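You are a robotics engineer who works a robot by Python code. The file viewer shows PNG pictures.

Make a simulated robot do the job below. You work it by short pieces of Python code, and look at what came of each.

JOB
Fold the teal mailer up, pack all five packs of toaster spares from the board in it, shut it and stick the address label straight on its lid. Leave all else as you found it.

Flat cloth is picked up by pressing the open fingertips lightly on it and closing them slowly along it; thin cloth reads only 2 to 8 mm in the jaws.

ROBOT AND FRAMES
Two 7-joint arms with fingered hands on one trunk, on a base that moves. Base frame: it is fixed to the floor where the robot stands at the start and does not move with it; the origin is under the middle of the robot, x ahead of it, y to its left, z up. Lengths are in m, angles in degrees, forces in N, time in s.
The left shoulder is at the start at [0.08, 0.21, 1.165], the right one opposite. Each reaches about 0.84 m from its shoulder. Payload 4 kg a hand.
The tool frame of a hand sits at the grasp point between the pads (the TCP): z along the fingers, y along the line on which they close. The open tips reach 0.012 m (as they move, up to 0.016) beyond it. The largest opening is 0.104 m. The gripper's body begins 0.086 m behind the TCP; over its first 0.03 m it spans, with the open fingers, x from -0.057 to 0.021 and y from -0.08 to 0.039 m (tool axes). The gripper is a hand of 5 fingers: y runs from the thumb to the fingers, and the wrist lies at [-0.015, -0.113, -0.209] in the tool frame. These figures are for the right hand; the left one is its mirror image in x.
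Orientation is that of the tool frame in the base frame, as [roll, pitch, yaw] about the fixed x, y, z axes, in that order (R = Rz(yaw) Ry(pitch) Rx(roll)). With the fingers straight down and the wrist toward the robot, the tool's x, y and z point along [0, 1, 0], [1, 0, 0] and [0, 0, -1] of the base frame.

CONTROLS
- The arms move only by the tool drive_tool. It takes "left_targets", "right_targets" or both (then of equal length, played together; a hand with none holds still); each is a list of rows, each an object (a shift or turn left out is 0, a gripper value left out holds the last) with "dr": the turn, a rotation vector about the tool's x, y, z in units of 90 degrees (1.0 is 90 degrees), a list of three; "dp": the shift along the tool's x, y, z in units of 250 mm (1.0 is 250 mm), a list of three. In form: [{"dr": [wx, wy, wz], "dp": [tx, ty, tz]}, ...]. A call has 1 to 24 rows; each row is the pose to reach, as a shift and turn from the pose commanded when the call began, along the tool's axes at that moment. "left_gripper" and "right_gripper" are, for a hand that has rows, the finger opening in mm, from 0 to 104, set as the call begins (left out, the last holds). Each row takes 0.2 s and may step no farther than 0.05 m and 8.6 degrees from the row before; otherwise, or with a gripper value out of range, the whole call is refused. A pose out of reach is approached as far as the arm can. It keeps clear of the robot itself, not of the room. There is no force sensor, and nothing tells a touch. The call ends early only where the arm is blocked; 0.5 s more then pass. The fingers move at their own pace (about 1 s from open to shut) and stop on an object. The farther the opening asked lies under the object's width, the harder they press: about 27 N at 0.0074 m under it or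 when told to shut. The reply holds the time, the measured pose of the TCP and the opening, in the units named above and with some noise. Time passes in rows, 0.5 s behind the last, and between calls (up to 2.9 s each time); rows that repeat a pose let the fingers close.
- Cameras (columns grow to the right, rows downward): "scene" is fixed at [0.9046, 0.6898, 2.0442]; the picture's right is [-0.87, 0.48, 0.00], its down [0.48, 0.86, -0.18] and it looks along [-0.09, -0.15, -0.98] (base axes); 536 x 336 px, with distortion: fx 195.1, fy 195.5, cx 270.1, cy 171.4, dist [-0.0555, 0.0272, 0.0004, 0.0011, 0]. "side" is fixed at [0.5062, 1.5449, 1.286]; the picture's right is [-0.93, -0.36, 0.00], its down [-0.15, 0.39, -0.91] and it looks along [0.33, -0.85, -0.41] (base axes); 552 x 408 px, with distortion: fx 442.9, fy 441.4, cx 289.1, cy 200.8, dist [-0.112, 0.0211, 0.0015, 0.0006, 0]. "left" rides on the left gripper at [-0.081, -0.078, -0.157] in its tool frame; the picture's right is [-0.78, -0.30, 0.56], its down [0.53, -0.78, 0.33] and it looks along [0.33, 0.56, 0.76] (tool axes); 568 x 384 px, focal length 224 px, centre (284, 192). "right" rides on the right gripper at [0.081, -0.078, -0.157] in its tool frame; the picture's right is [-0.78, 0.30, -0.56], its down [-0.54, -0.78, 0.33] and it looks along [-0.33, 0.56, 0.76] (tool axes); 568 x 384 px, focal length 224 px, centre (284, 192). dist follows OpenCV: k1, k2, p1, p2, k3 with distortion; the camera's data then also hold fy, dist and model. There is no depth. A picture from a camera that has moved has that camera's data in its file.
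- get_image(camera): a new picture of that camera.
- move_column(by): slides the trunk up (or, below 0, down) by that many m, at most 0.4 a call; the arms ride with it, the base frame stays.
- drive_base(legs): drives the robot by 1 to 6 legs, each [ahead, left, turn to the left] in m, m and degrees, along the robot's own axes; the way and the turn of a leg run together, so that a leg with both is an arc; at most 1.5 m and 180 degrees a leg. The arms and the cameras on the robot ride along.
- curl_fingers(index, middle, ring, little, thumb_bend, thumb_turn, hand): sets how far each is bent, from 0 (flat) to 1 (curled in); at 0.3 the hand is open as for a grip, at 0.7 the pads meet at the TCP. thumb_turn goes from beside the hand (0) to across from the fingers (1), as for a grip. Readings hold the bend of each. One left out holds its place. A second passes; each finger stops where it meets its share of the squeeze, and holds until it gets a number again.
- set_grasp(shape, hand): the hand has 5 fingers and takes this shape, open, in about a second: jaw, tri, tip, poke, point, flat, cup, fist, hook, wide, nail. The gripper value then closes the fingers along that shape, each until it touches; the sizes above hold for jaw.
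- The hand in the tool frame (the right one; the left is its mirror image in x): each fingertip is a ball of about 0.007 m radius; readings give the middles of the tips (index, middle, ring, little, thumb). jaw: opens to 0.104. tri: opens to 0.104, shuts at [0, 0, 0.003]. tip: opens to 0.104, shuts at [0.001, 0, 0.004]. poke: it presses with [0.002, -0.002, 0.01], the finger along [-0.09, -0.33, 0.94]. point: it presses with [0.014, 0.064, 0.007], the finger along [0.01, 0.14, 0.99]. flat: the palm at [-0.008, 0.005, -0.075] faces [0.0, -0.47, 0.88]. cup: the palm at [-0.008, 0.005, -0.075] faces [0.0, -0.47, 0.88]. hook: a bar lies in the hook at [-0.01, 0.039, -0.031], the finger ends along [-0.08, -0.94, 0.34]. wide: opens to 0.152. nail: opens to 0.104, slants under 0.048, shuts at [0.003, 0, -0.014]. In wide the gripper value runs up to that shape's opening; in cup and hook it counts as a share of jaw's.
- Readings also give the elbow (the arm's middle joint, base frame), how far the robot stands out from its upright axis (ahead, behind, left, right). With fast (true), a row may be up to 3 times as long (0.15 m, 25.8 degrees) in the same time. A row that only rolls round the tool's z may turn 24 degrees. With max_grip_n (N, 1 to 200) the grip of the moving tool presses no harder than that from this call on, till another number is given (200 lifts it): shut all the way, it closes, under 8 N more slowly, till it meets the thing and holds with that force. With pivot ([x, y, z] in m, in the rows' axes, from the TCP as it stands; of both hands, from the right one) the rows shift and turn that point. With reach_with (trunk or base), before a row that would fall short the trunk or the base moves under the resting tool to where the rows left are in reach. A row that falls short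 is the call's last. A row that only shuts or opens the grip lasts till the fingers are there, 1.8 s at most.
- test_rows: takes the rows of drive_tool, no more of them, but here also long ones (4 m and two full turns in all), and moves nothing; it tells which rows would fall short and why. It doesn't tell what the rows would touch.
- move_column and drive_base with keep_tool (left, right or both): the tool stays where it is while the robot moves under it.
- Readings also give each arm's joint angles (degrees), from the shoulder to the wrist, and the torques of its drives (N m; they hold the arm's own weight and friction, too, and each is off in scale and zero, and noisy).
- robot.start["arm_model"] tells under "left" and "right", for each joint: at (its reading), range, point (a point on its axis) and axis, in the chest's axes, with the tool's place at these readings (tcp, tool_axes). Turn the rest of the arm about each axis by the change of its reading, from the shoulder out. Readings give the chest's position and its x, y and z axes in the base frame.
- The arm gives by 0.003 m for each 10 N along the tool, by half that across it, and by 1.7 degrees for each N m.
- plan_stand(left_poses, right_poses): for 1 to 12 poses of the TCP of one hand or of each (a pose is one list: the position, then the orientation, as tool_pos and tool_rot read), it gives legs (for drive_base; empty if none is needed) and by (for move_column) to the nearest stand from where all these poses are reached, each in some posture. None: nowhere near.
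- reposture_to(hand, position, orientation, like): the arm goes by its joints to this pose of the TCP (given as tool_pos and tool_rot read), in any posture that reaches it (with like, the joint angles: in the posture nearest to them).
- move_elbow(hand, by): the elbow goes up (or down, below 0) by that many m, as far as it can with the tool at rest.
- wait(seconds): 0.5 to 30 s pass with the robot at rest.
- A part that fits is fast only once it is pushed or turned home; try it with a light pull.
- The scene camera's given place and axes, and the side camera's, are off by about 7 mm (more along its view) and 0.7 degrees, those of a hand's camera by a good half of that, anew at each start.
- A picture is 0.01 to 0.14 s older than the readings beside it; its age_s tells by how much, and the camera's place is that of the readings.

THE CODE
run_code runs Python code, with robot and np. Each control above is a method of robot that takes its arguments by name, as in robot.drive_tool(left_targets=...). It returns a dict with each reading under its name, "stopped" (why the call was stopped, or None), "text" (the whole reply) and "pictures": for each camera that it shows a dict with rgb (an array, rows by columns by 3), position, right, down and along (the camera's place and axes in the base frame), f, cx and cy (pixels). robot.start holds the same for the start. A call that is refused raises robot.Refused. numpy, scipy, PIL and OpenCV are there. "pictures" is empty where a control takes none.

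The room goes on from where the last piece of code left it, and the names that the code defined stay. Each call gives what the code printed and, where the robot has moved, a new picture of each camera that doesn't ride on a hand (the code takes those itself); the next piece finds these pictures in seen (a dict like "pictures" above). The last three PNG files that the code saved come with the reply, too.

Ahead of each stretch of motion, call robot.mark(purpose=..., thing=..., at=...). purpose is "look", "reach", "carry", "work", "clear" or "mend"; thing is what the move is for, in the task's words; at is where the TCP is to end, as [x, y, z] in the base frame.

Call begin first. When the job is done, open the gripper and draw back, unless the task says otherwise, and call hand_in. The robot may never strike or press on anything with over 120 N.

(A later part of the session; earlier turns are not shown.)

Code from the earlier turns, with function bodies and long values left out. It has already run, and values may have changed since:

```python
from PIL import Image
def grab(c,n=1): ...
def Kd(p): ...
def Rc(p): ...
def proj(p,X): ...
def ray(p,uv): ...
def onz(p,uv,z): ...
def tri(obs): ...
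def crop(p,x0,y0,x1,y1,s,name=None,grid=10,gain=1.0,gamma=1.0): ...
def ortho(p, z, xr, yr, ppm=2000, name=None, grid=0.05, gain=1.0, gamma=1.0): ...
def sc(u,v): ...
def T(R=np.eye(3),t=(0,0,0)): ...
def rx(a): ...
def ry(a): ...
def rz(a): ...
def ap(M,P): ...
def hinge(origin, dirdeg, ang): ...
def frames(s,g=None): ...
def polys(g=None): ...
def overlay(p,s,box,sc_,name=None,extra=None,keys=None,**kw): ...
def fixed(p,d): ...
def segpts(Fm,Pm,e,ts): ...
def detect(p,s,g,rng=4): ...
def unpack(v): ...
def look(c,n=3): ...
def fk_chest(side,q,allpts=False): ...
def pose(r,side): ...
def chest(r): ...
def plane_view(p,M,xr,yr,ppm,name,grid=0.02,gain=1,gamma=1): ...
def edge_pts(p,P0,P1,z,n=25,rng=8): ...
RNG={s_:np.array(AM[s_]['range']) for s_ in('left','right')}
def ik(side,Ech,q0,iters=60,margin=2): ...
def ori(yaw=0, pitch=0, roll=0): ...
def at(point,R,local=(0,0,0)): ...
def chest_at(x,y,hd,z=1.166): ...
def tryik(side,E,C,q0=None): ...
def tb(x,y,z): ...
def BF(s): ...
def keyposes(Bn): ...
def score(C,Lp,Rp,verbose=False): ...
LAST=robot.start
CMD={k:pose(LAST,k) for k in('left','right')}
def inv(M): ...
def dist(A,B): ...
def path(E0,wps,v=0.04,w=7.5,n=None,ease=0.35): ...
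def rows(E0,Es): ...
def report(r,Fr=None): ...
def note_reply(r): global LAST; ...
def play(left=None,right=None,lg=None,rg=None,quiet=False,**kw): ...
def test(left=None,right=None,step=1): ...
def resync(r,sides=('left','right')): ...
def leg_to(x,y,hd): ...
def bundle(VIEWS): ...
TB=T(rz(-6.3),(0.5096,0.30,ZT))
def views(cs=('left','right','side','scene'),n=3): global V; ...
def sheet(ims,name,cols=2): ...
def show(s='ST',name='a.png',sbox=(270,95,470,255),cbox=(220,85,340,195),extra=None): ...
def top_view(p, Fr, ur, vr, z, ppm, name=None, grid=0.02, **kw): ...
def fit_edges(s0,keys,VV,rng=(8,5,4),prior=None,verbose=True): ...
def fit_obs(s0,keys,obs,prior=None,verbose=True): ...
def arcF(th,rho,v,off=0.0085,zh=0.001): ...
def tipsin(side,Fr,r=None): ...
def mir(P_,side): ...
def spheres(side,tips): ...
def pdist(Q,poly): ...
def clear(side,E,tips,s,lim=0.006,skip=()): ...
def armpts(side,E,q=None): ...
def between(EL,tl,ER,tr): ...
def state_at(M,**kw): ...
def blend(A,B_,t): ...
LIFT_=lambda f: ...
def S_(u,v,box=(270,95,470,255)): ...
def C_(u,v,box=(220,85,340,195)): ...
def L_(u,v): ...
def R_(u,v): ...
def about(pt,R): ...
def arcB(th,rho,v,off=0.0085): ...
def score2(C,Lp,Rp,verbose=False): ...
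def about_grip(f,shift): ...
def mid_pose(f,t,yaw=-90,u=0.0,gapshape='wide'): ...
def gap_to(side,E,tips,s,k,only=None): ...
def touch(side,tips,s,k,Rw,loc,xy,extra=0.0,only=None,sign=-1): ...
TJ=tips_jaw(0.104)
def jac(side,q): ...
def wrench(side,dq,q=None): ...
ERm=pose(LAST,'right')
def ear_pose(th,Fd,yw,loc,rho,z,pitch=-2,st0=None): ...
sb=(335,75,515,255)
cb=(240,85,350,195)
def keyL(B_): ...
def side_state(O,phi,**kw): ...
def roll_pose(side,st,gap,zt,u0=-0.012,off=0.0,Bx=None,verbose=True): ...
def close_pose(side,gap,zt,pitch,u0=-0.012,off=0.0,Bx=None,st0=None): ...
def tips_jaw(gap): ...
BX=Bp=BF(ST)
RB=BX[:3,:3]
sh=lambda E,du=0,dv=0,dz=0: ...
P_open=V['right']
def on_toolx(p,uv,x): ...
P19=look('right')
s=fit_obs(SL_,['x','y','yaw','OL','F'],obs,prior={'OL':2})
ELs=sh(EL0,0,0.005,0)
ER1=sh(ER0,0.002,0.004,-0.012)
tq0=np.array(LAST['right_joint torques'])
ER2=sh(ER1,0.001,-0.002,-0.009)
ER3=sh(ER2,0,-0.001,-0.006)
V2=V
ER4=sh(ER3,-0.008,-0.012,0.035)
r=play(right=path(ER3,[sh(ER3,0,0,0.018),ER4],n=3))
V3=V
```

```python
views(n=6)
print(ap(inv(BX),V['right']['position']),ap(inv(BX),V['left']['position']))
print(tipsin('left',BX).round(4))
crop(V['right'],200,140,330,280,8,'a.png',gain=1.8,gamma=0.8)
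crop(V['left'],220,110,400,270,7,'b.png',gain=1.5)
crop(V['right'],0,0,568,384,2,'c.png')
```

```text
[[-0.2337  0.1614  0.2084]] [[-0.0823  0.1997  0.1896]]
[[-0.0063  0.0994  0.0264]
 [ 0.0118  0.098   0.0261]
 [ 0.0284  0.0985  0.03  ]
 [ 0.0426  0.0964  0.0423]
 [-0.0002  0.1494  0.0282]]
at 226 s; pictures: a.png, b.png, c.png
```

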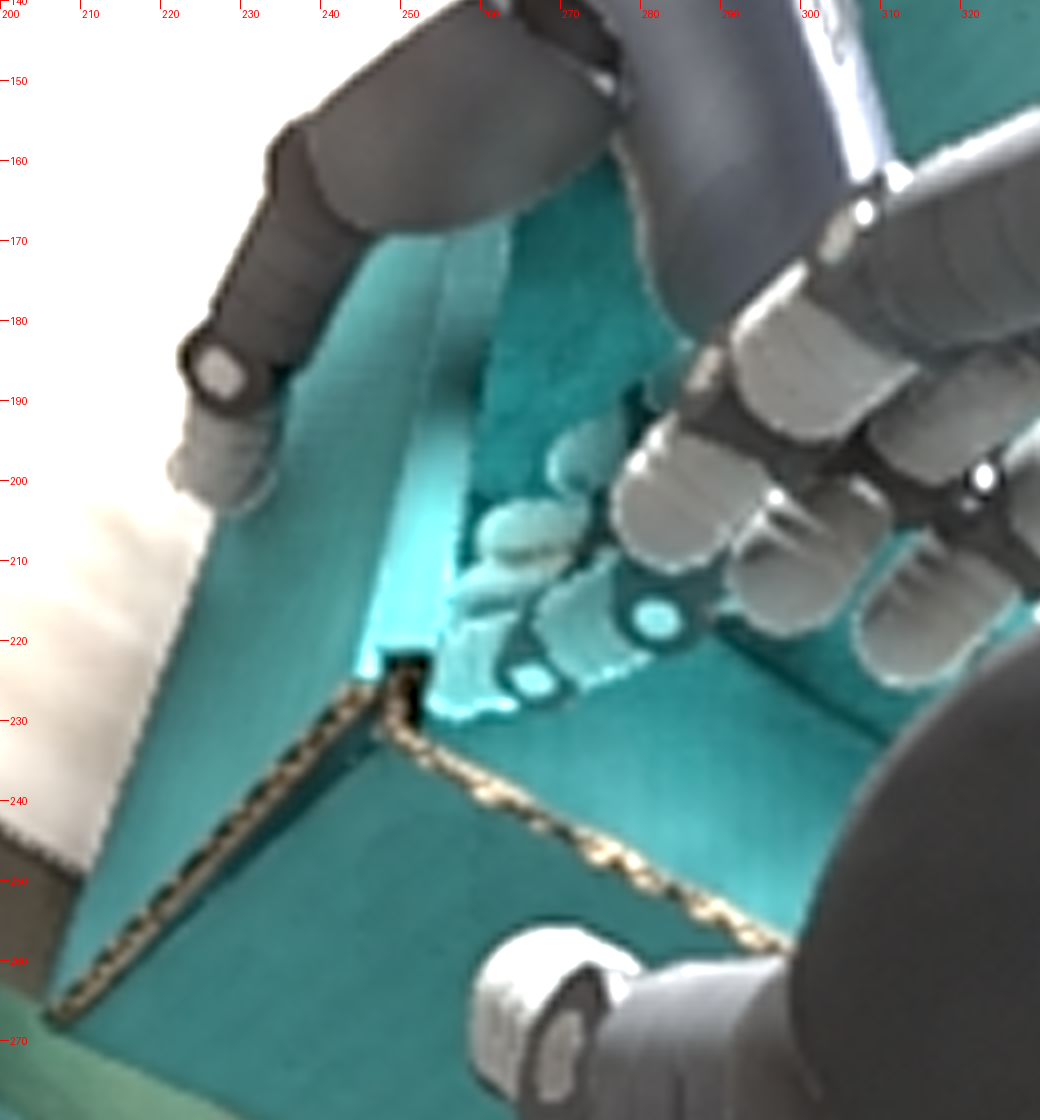

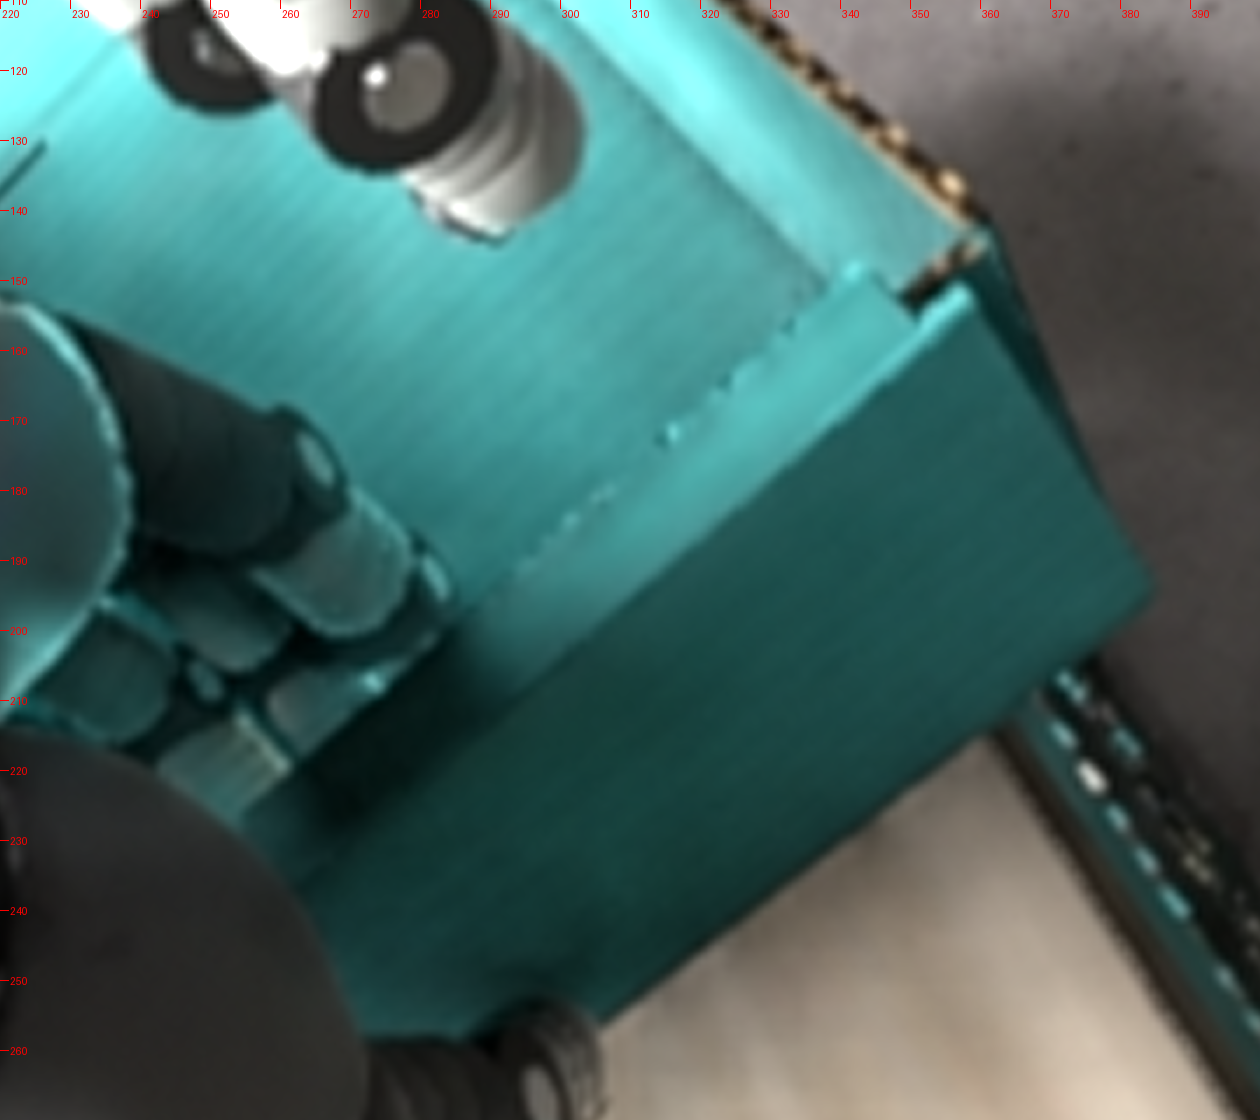

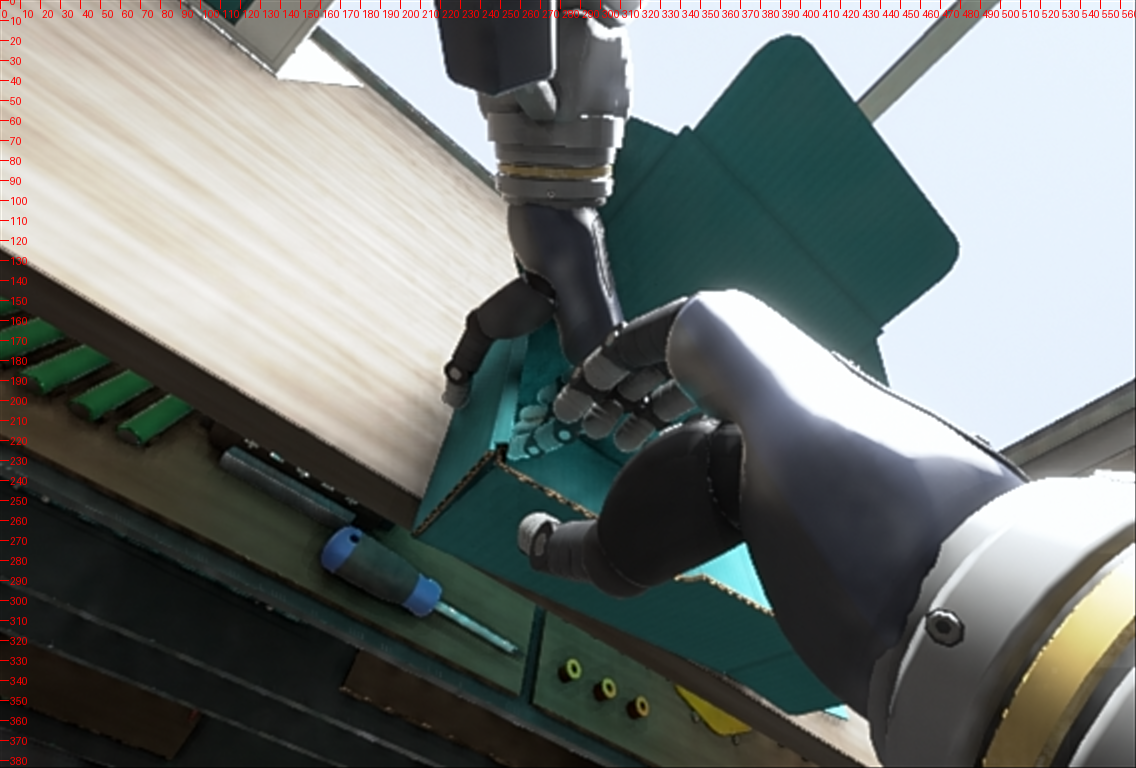

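```python
print('ERm',ap(inv(BX),ERm[:3,3]).round(4),(RB.T@ERm[:3,:3]).round(2))
print(RNG['left'],RNG['right'])
ER5=sh(CMD['right'],-0.01,-0.12,0.04)
print(test(right=path(CMD['right'],[ER5])))
robot.mark(purpose='reach',thing='right ears of the mailer',at=ER5[:3,3].tolist())
r=play(right=path(CMD['right'],[ER5]))
views(n=6)
crop(V['right'],0,0,568,384,2,'c.png')
crop(V['right'],120,100,300,260,6,'a.png',gain=1.8,gamma=0.8)
```

```text
ERm [[ 0.0532 -0.085   0.0119]] [[-0.77  0.64  0.02]
 [ 0.64  0.77  0.01]
 [-0.01  0.03 -1.  ]]
[[-107.  107.]
 [ -66.  124.]
 [-147.  147.]
 [   2.  147.]
 [-164.  164.]
 [-115.  115.]
 [-172.  172.]] [[-107.  107.]
 [ -66.  124.]
 [-147.  147.]
 [   2.  147.]
 [-164.  164.]
 [-115.  115.]
 [-172.  172.]]
right every row is in reach
right fingertips at the last pose, as now bent (base frame): [[0.494, 0.339, 0.909], [0.495, 0.322, 0.909], [0.493, 0.306, 0.913], [0.491, 0.291, 0.925], [0.441, 0.333, 0.885]]
None
reply: ["right joints allow a turn about the tool's z of: [120.0, -100.0]"]
left pos [0.0002 0.1227 0.0299] lag mm [0.2 0.5 0.9] deg 0.2 gap 0.0341 q [-8, 24, -17, 68, 38, -70, -59] tq [-0.73, 9.06, 1.13, 5.65, 0.7, 0.29, -0.13]
right pos [-0.0986 -0.0202  0.1394] lag mm [-0.9 -0.9 -0.6] deg 0.2 gap 0.0431 q [-34, -31, 37, 119, 47, -36, -33] tq [0.13, -0.73, 1.49, 7.68, 0.37, 1.58, 0.23]
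t 227.2 stopped None
at 227 s; pictures: scene, side, c.png, a.png
```

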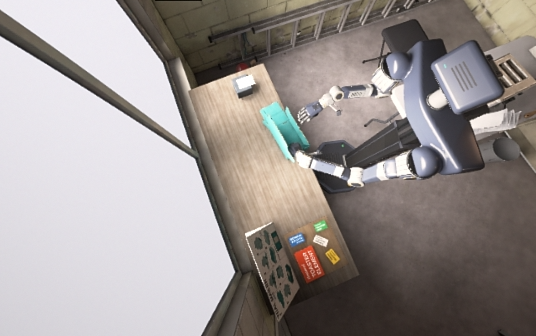

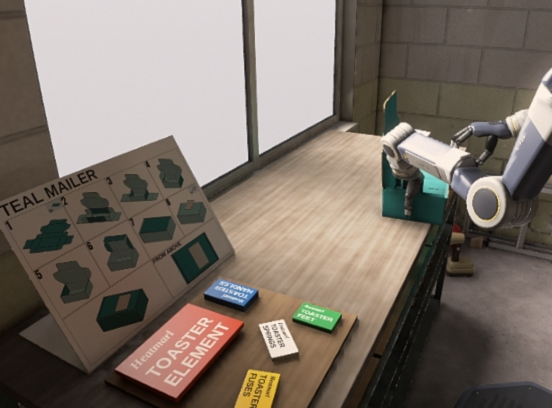

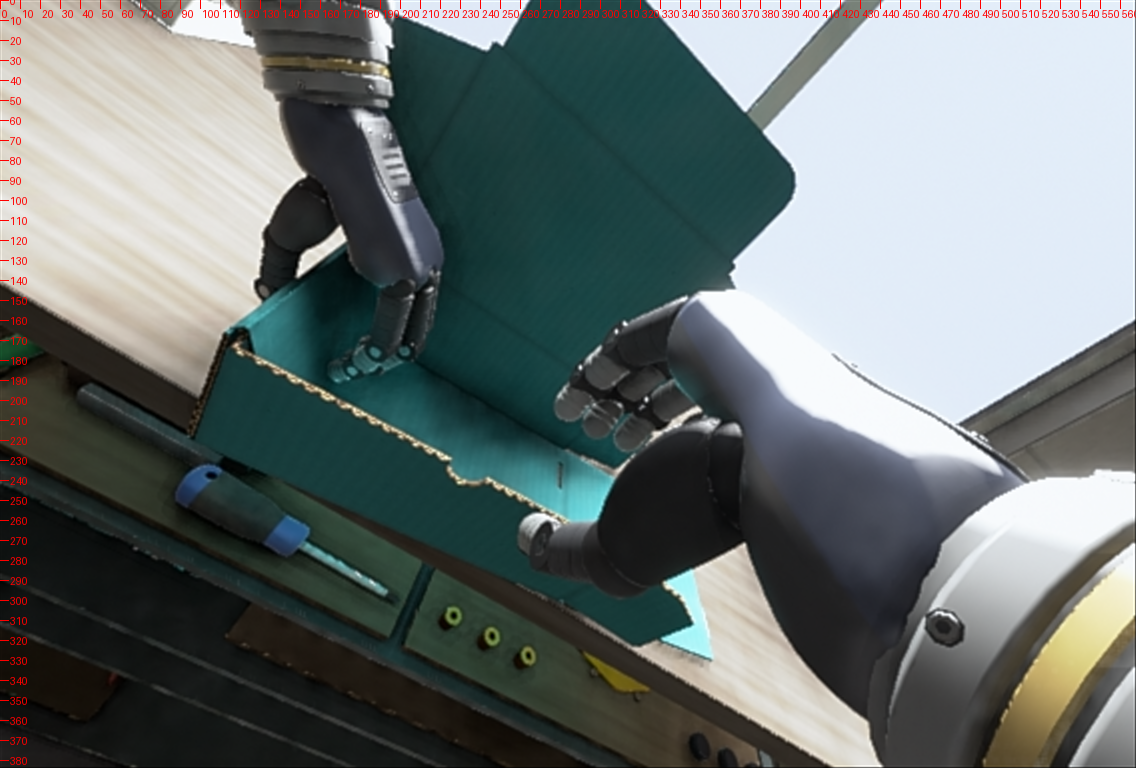

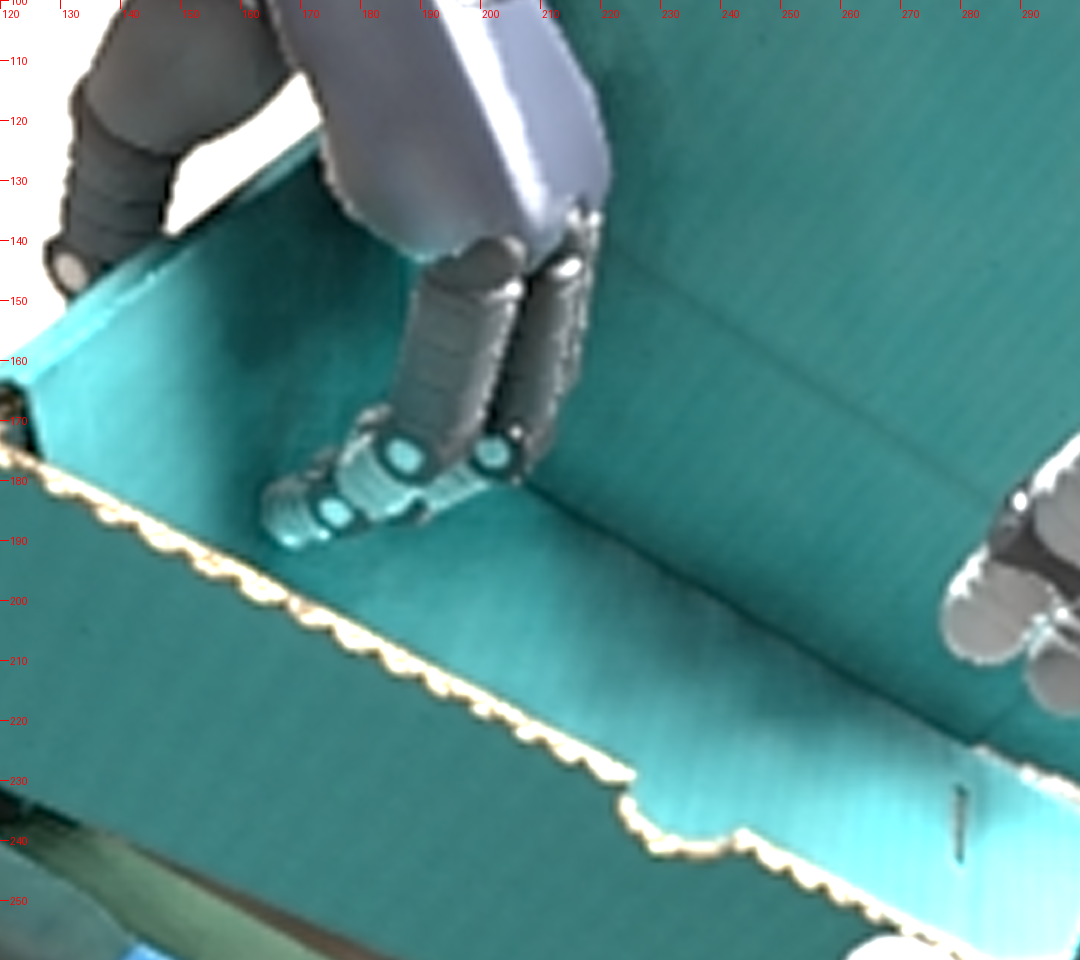

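```python
s1=dict(s,OL=90,SL=90,IL=90,x=s['x']+0.003)
sheet([crop(V['right'],85,140,175,230,9,gain=1.8,gamma=0.8),overlay(V['right'],s1,(85,140,175,230),9,gain=1.8,gamma=0.8)],'a.png')
show(s1,'b.png',sb,cb)
```

```text
at 227 s; pictures: a.png, b.png
```

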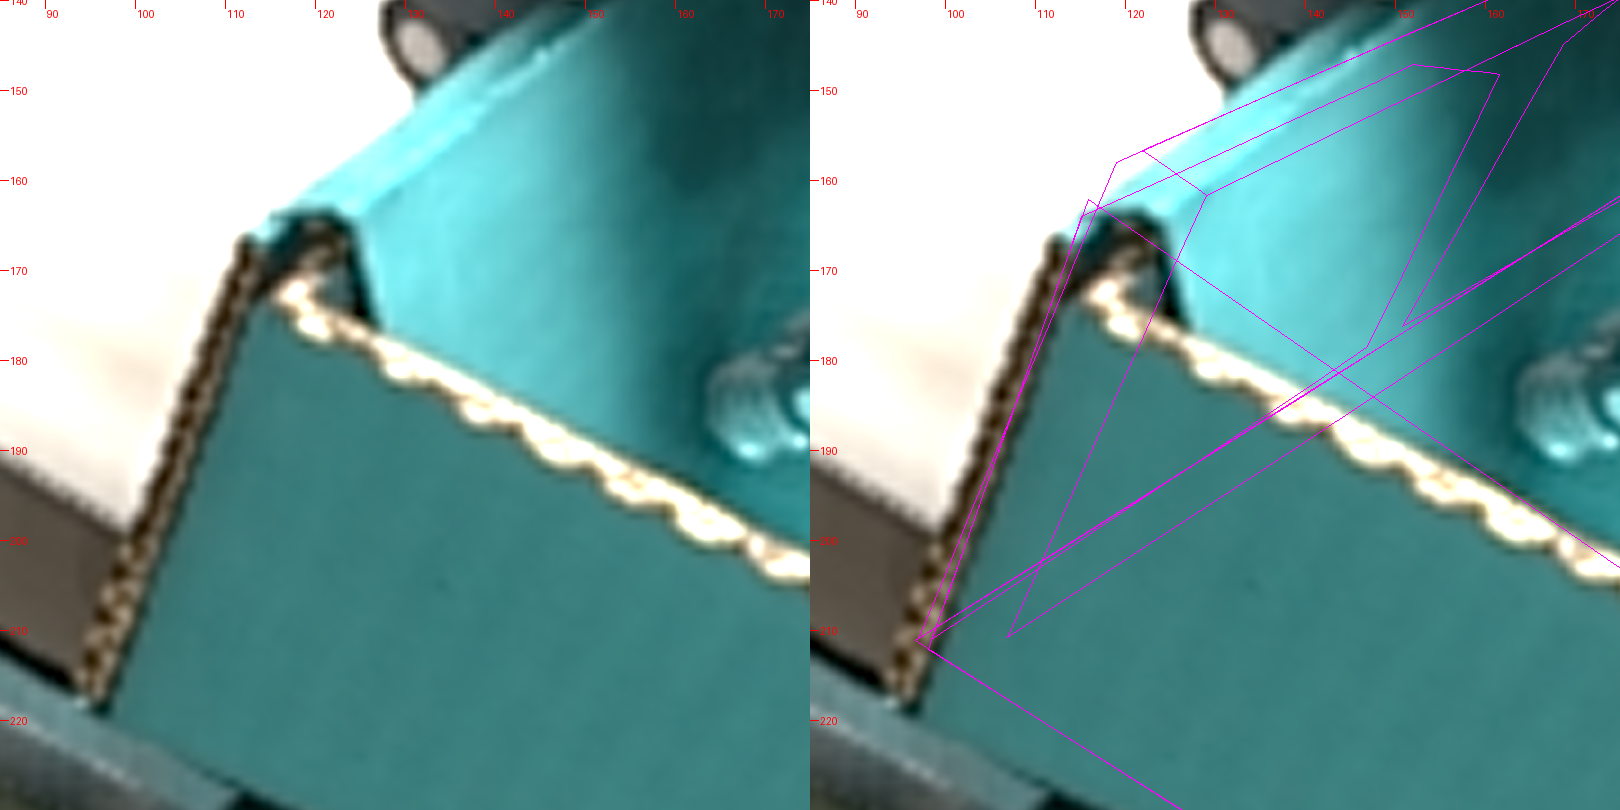

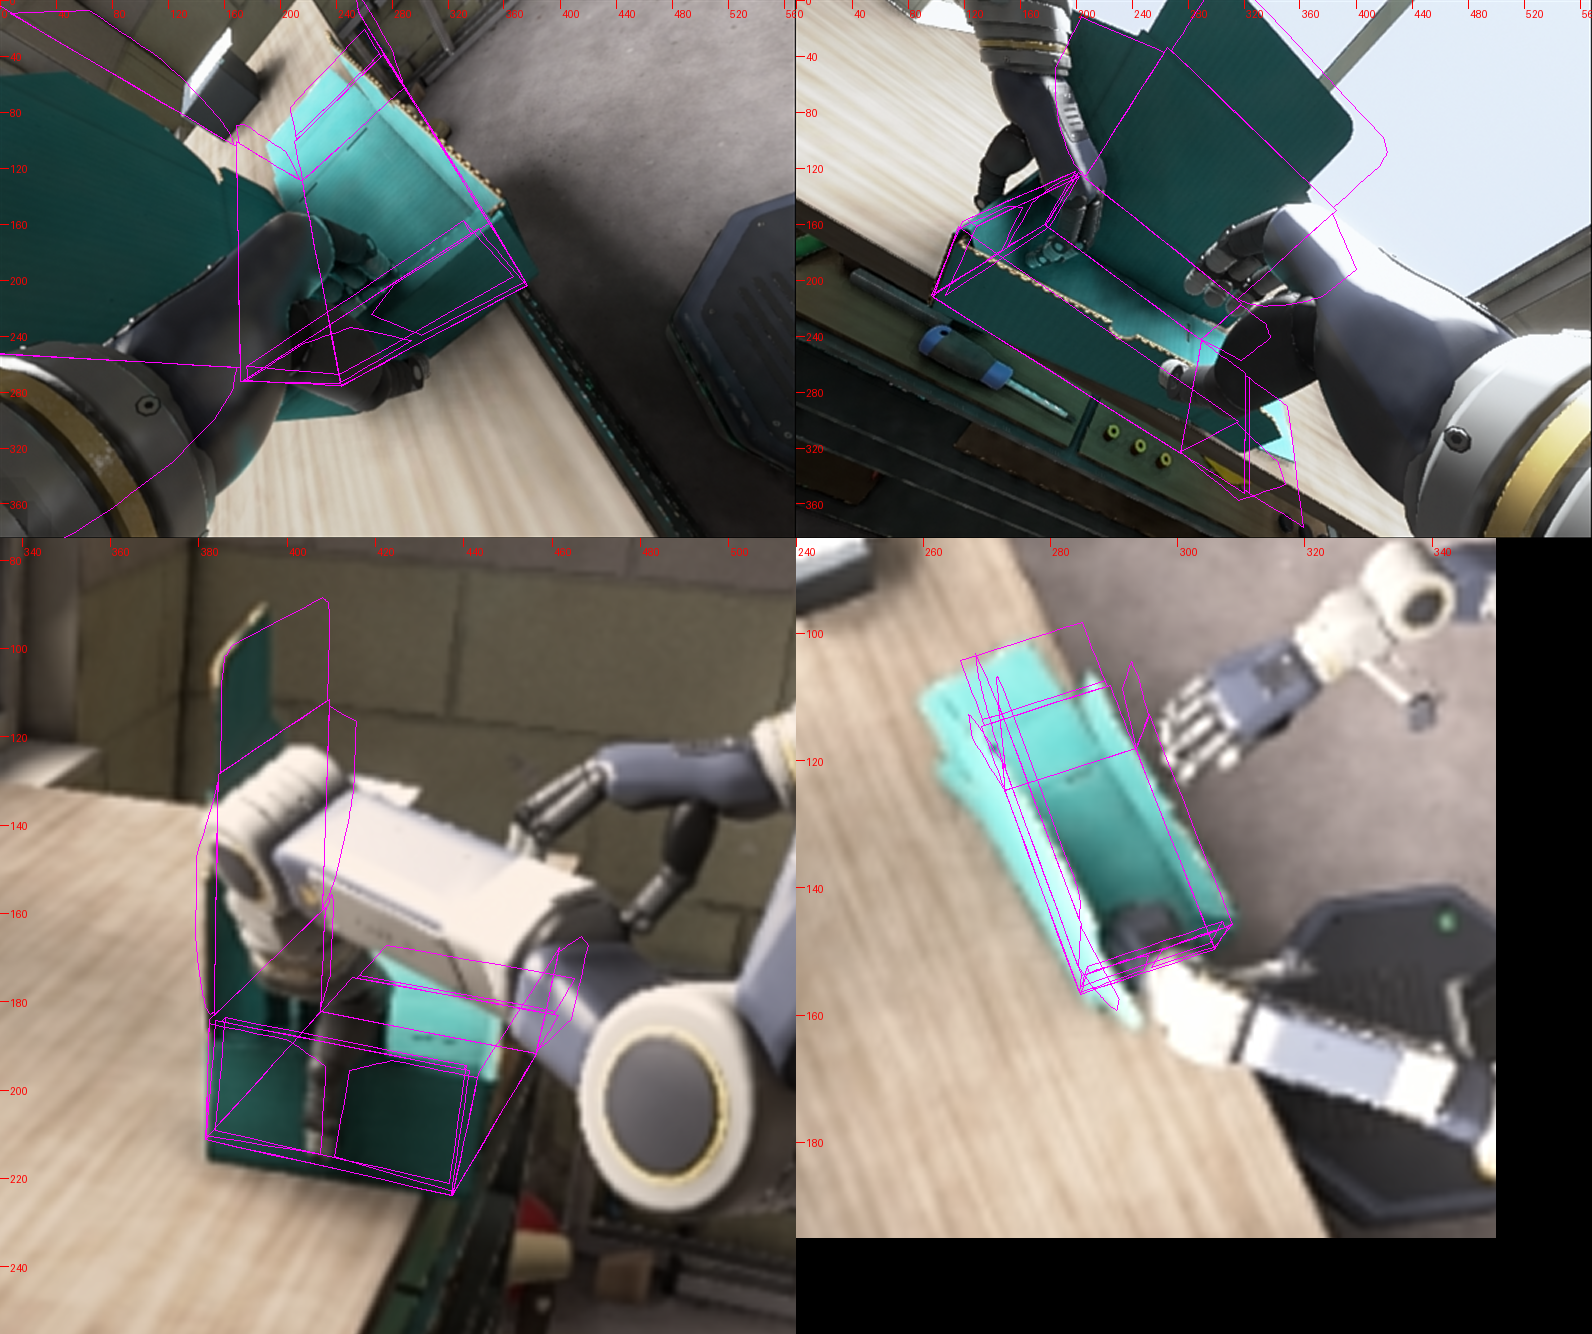

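```python
names=[]
for k,v in list(globals().items()):
    if isinstance(v,dict) and 'rgb' in v: names.append((k,ap(inv(BX),v['position']).round(3).tolist()))
    elif isinstance(v,dict) and any(isinstance(x,dict) and 'rgb' in x for x in v.values()): names.append((k,{c:ap(inv(BX),x['position']).round(2).tolist() for c,x in v.items() if c in('left','right')}))
for n in names: print(n)
import os,glob; print(glob.glob('*.png'))
s2=dict(s,OL=90,SL=80,IL=80,x=s['x']+0.012,y=s['y']+0.012,yaw=-1.5)
s2=fit_edges(s2,['x','y','yaw','F','B','OL'],[V['left'],V['right'],V['side'],V['scene']],rng=(12,8,5,4))
show(s2,'b.png',sb,cb)
```

```text
('seen', {})
('P', {'left': [[-0.08, -0.14, 0.4]], 'right': [[-0.17, -0.39, 0.35]]})
('S0', [[-0.242, 1.185, 0.526]])
('L0', [[-0.079, -0.145, 0.404]])
('R0', [[-0.174, -0.391, 0.349]])
('RAW', {'left': [[-0.08, -0.14, 0.4]], 'right': [[-0.17, -0.39, 0.35]]})
('L1', [[-0.079, -0.146, 0.407]])
('R1', [[-0.172, -0.393, 0.345]])
('C1', [[0.282, 0.398, 1.275]])
('L2', [[-0.005, 0.187, 0.405]])
('R2', [[-0.169, -0.017, 0.348]])
('R3', [[-0.171, -0.018, 0.345]])
('C3', [[0.282, 0.4, 1.28]])
('S3', [[-0.244, 1.19, 0.528]])
('V', {'left': [[-0.08, 0.2, 0.19]], 'right': [[-0.24, 0.04, 0.25]]})
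('L2c', [[-0.003, 0.185, 0.407]])
('R2c', [[-0.17, -0.018, 0.345]])
('Vmax', {'left': [[0.04, 0.03, 0.15]], 'right': [[-0.12, 0.04, 0.16]]})
('V0', {'left': [[0.08, 0.15, 0.16]], 'right': [[-0.06, 0.04, 0.17]]})
('Sg', [[-0.244, 1.19, 0.528]])
('Cg', [[0.282, 0.4, 1.28]])
('PLc', [[-0.081, 0.197, 0.19]])
('PRc', [[-0.225, 0.167, 0.193]])
('PS', [[-0.244, 1.19, 0.528]])
('PC', [[0.282, 0.4, 1.28]])
('PL_old', [[-0.232, 0.337, 0.159]])
('P_open', [[-0.097, -0.143, 0.163]])
('P19', [[-0.097, -0.144, 0.163]])
('V1', {'left': [[-0.08, 0.2, 0.19]], 'right': [[-0.23, 0.17, 0.18]]})
('V2', {'left': [[-0.08, 0.2, 0.19]], 'right': [[-0.22, 0.17, 0.18]]})
('V3', {'left': [[-0.08, 0.2, 0.19]], 'right': [[-0.23, 0.16, 0.21]]})
['oC.png', 'a.png', 'c.png', 'scene.png', 'd.png', 'oL.png', 'card.png', 'oS.png', 'left.png', 'side.png', 'b.png', 'right.png']
[32, 11, 3, 31] x 0.5845(0.0004) y 0.355(0.0005) yaw 0.1205(0.1) F 85.1(0.4) B 87.7(0.2) OL 90(1e+01)
at 227 s; pictures: b.png
```

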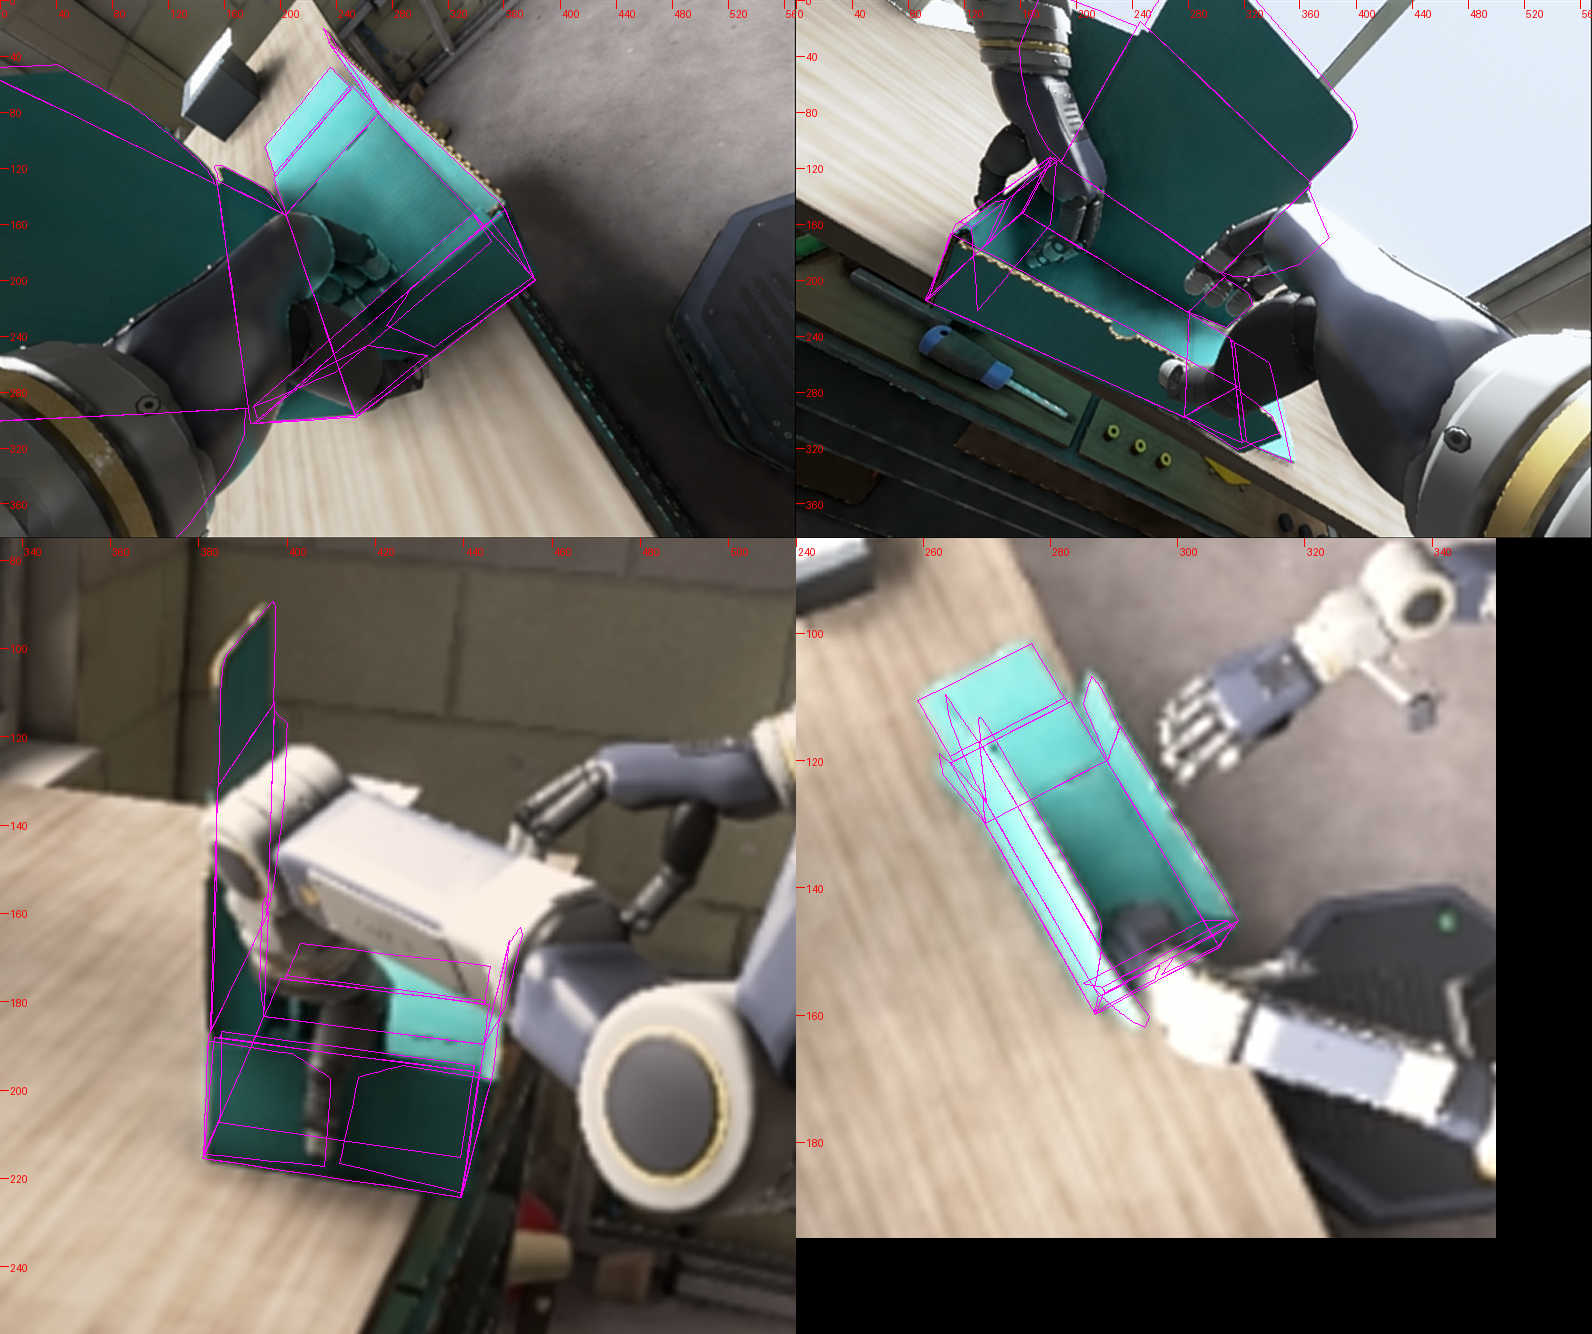

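```python
s_old=dict(s)
for nm,p in (('P_open',P_open),('P19',P19)):
    print(nm,proj(p,ap(BF(s_old),[(-0.055,0.115,0),(0.055,0.115,0)])).round(0))
sheet([crop(P_open,0,0,568,384,1.4,grid=40),crop(P19,0,0,568,384,1.4,grid=40)],'a.png')
```

```text
P_open [[241.  47.]
 [313.  95.]]
P19 [[240.  46.]
 [312.  95.]]
at 227 s; pictures: a.png
```

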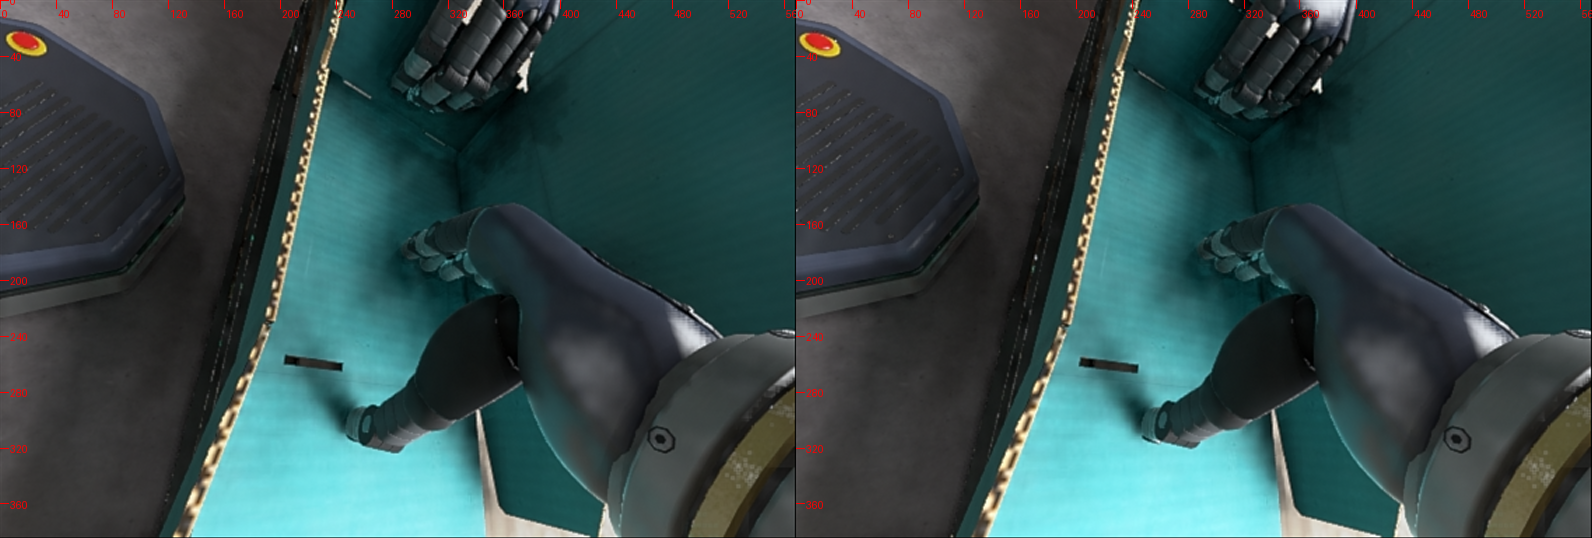

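View /card.png

```text
The path /card.png does not exist. Please provide a valid path.
```

```python
sheet([crop(P_open,225,30,345,120,6.5,gain=2.5,gamma=0.8),crop(P19,225,30,345,120,6.5,gain=2.5,gamma=0.8),crop(P19,190,235,270,285,9.7)],'a.png')
Image.open('card.png').save('b.png')
print(os.getcwd())
print(ap(inv(BF(s_old)),[onz(P19,uv,0.7635)[0] if np.ndim(onz(P19,uv,0.7635))>1 else onz(P19,uv,0.7635) for uv in [(203,254),(203,260),(244,260),(244,266)]]))
```

```text
/workdir/runs/start0
[[-0.0486 -0.1212  0.003 ]
 [-0.0478 -0.1251  0.003 ]
 [-0.0178 -0.1208  0.003 ]
 [-0.0172 -0.1251  0.003 ]]
at 227 s; pictures: a.png, b.png
```

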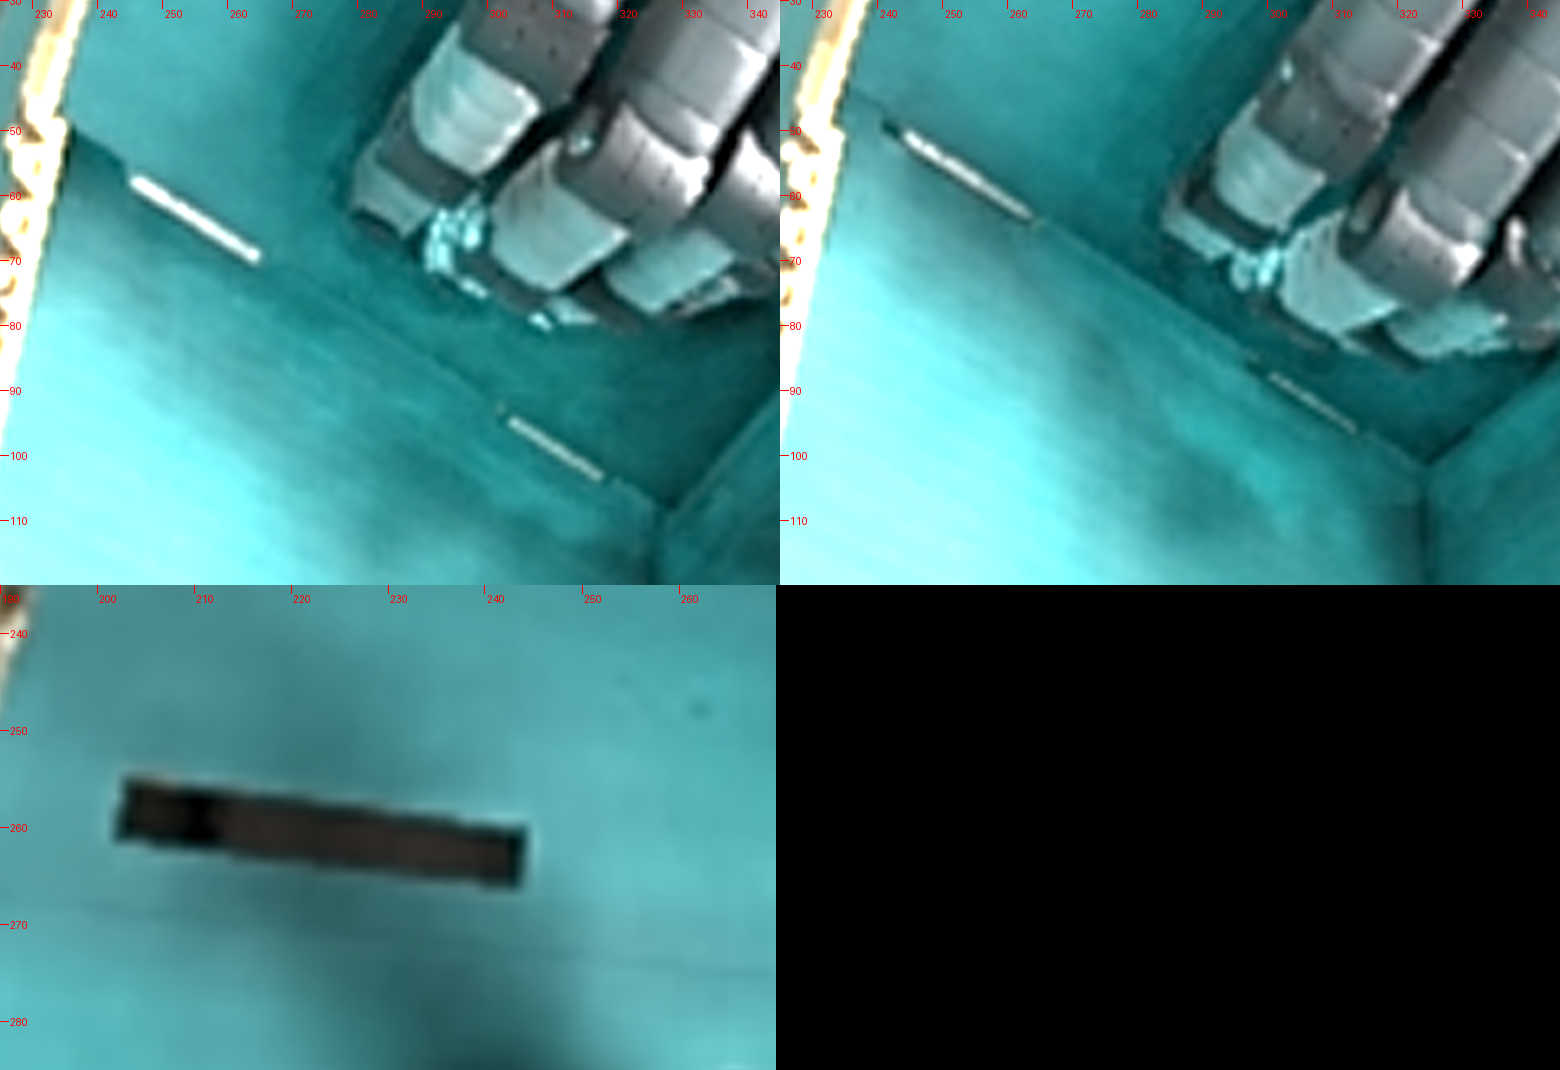

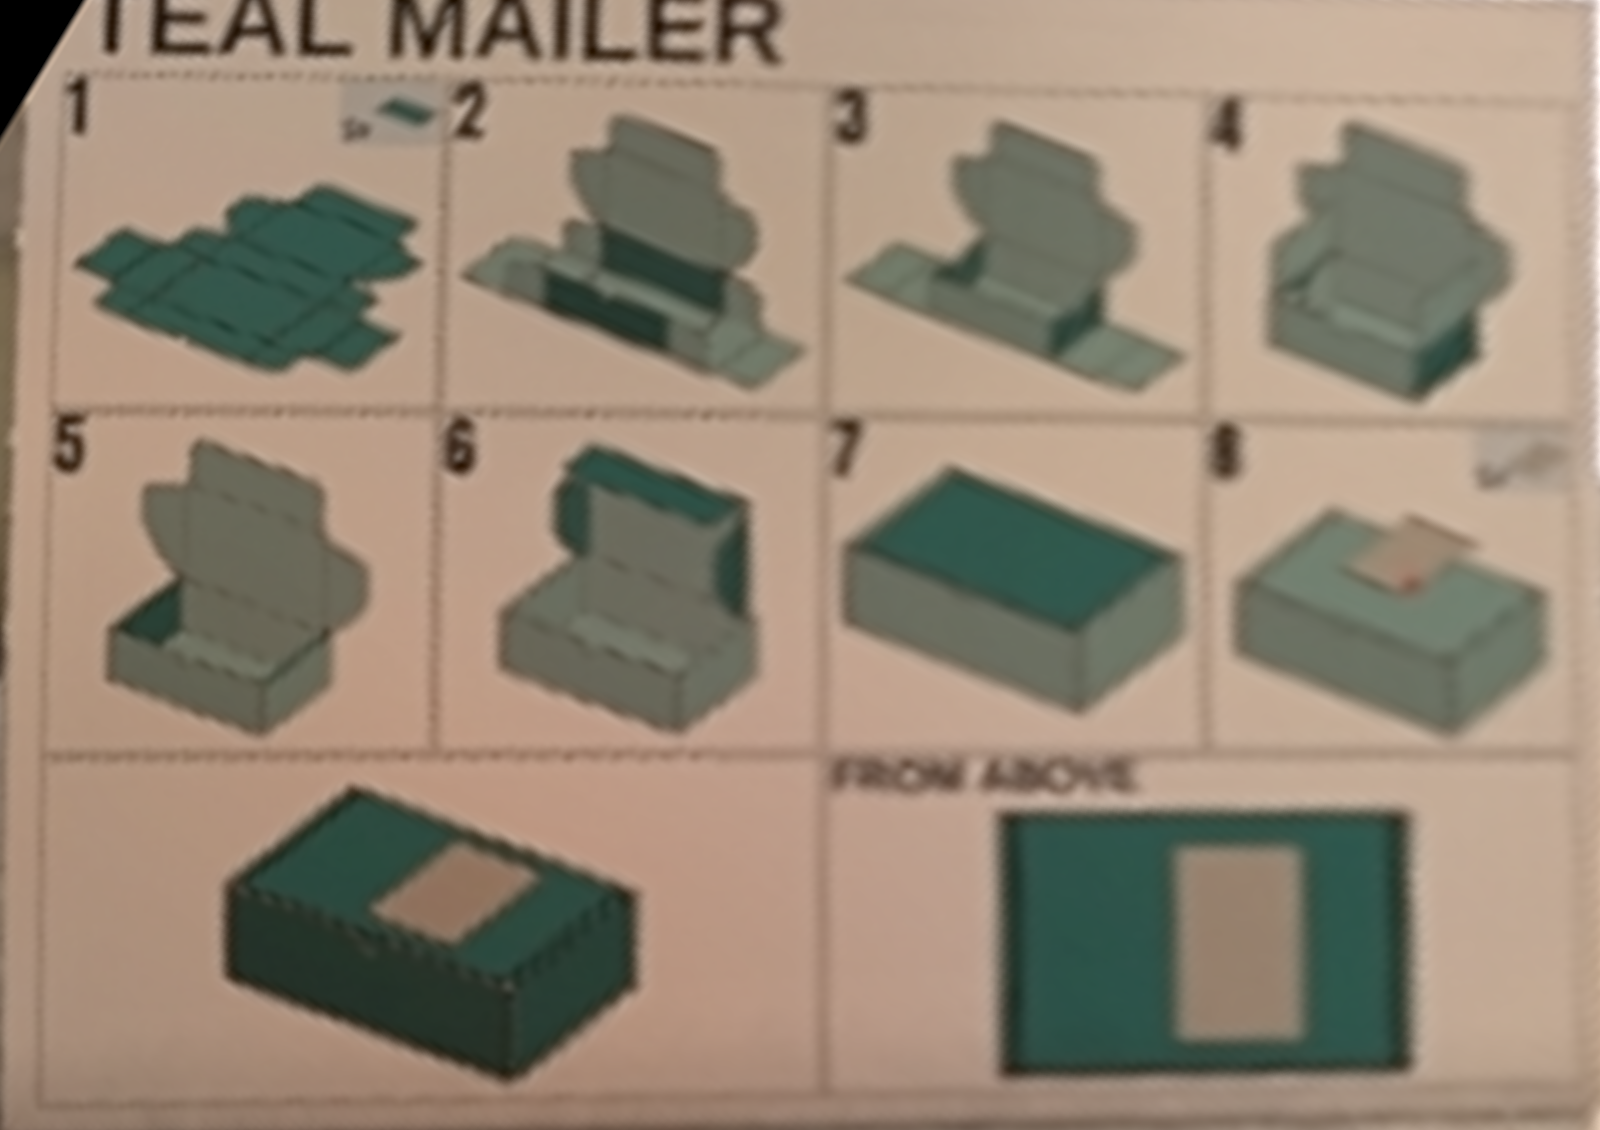

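```python
ST=dict(s2,OL=90,SL=78,IL=78,F=85,B=87.5); BX=BF(ST); RB=BX[:3,:3]
print(ap(inv(TB),BX[:3,3]))
print(ap(inv(BX),[onz(P19,uv,0.7635) for uv in [(223,257),(223,263.5),(223,270.6)]]).round(4))
print('L',ap(inv(BX),CMD['left'][:3,3]).round(4),tipsin('left',BX).round(4))
ERh=BX@at((-0.004,-0.05,0.0025),ori(88,0))
ERa=sh(ERh,-0.012,-0.005,0.115)
pp=path(CMD['right'],[ERa,sh(ERh,0,0,0.03),sh(ERh,0,0,0.008)],v=[0.04,0.035,0.02],w=8)
T34=tips_jaw(0.034)
for E in pp: print(ap(inv(BX),E[:3,3]).round(3),clear('right',E,TJ,ST,lim=0.012),between(CMD['left'],T34,E,TJ))
test(right=pp)
```

```text
[[0.0684 0.0628 0.    ]]
[[[-0.0732 -0.1253  0.003 ]]

 [[-0.0732 -0.1298  0.003 ]]

 [[-0.0731 -0.1345  0.003 ]]]
L [[0.0015 0.1032 0.029 ]] [[-0.0076  0.0808  0.0265]
 [ 0.0092  0.0774  0.0257]
 [ 0.0256  0.0754  0.0296]
 [ 0.0394  0.0711  0.0419]
 [ 0.0051  0.1289  0.0262]]
[[-0.109 -0.026  0.14 ]]  L palm - R indexT 102 mm
[[-0.101 -0.03   0.14 ]]  L palm - R indexT 98 mm
[[-0.092 -0.035  0.139]]  L palm - R indexT 94 mm
[[-0.083 -0.039  0.139]]  L palm - R indexT 89 mm
[[-0.074 -0.043  0.138]]  L palm - R indexT 85 mm
[[-0.065 -0.046  0.137]]  L palm - R indexT 80 mm
[[-0.056 -0.049  0.135]]  L middle1 - R indexT 75 mm
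[[-0.047 -0.051  0.133]]  L middle1 - R indexT 70 mm
[[-0.039 -0.053  0.13 ]]  L middle1 - R indexT 66 mm
[[-0.031 -0.054  0.127]]  L middle1 - R indexT 61 mm
[[-0.025 -0.055  0.123]]  L middle1 - R middleT 58 mm
[[-0.018 -0.055  0.119]]  L middle1 - R middleT 53 mm
[[-0.013 -0.054  0.108]]  L middle1 - R middleT 45 mm
[[-0.007 -0.052  0.073]]  L middle1 - R middleT 28 mm
[[-0.004 -0.05   0.04 ]]  L middle1 - R middle2 24 mm
[[-0.004 -0.05   0.022]] base/middleT:8 base/indexT:9 base/thumbT:9 table/middleT:10 table/indexT:11 base/ringT:12 table/thumbT:12 L middle1 - R middle1 22 mm
[[-0.004 -0.05   0.01 ]] base/middleT:-4 base/indexT:-3 base/thumbT:-2 table/middleT:-1 table/indexT:0 base/ringT:0 table/thumbT:0 L middle1 - R middle1 23 mm
right every row is in reach
right fingertips at the last pose, as now bent (base frame): [[0.575, 0.333, 0.767], [0.592, 0.334, 0.767], [0.608, 0.333, 0.771], [0.623, 0.336, 0.783], [0.579, 0.275, 0.768]]
at 227 s; pictures: scene, side
```

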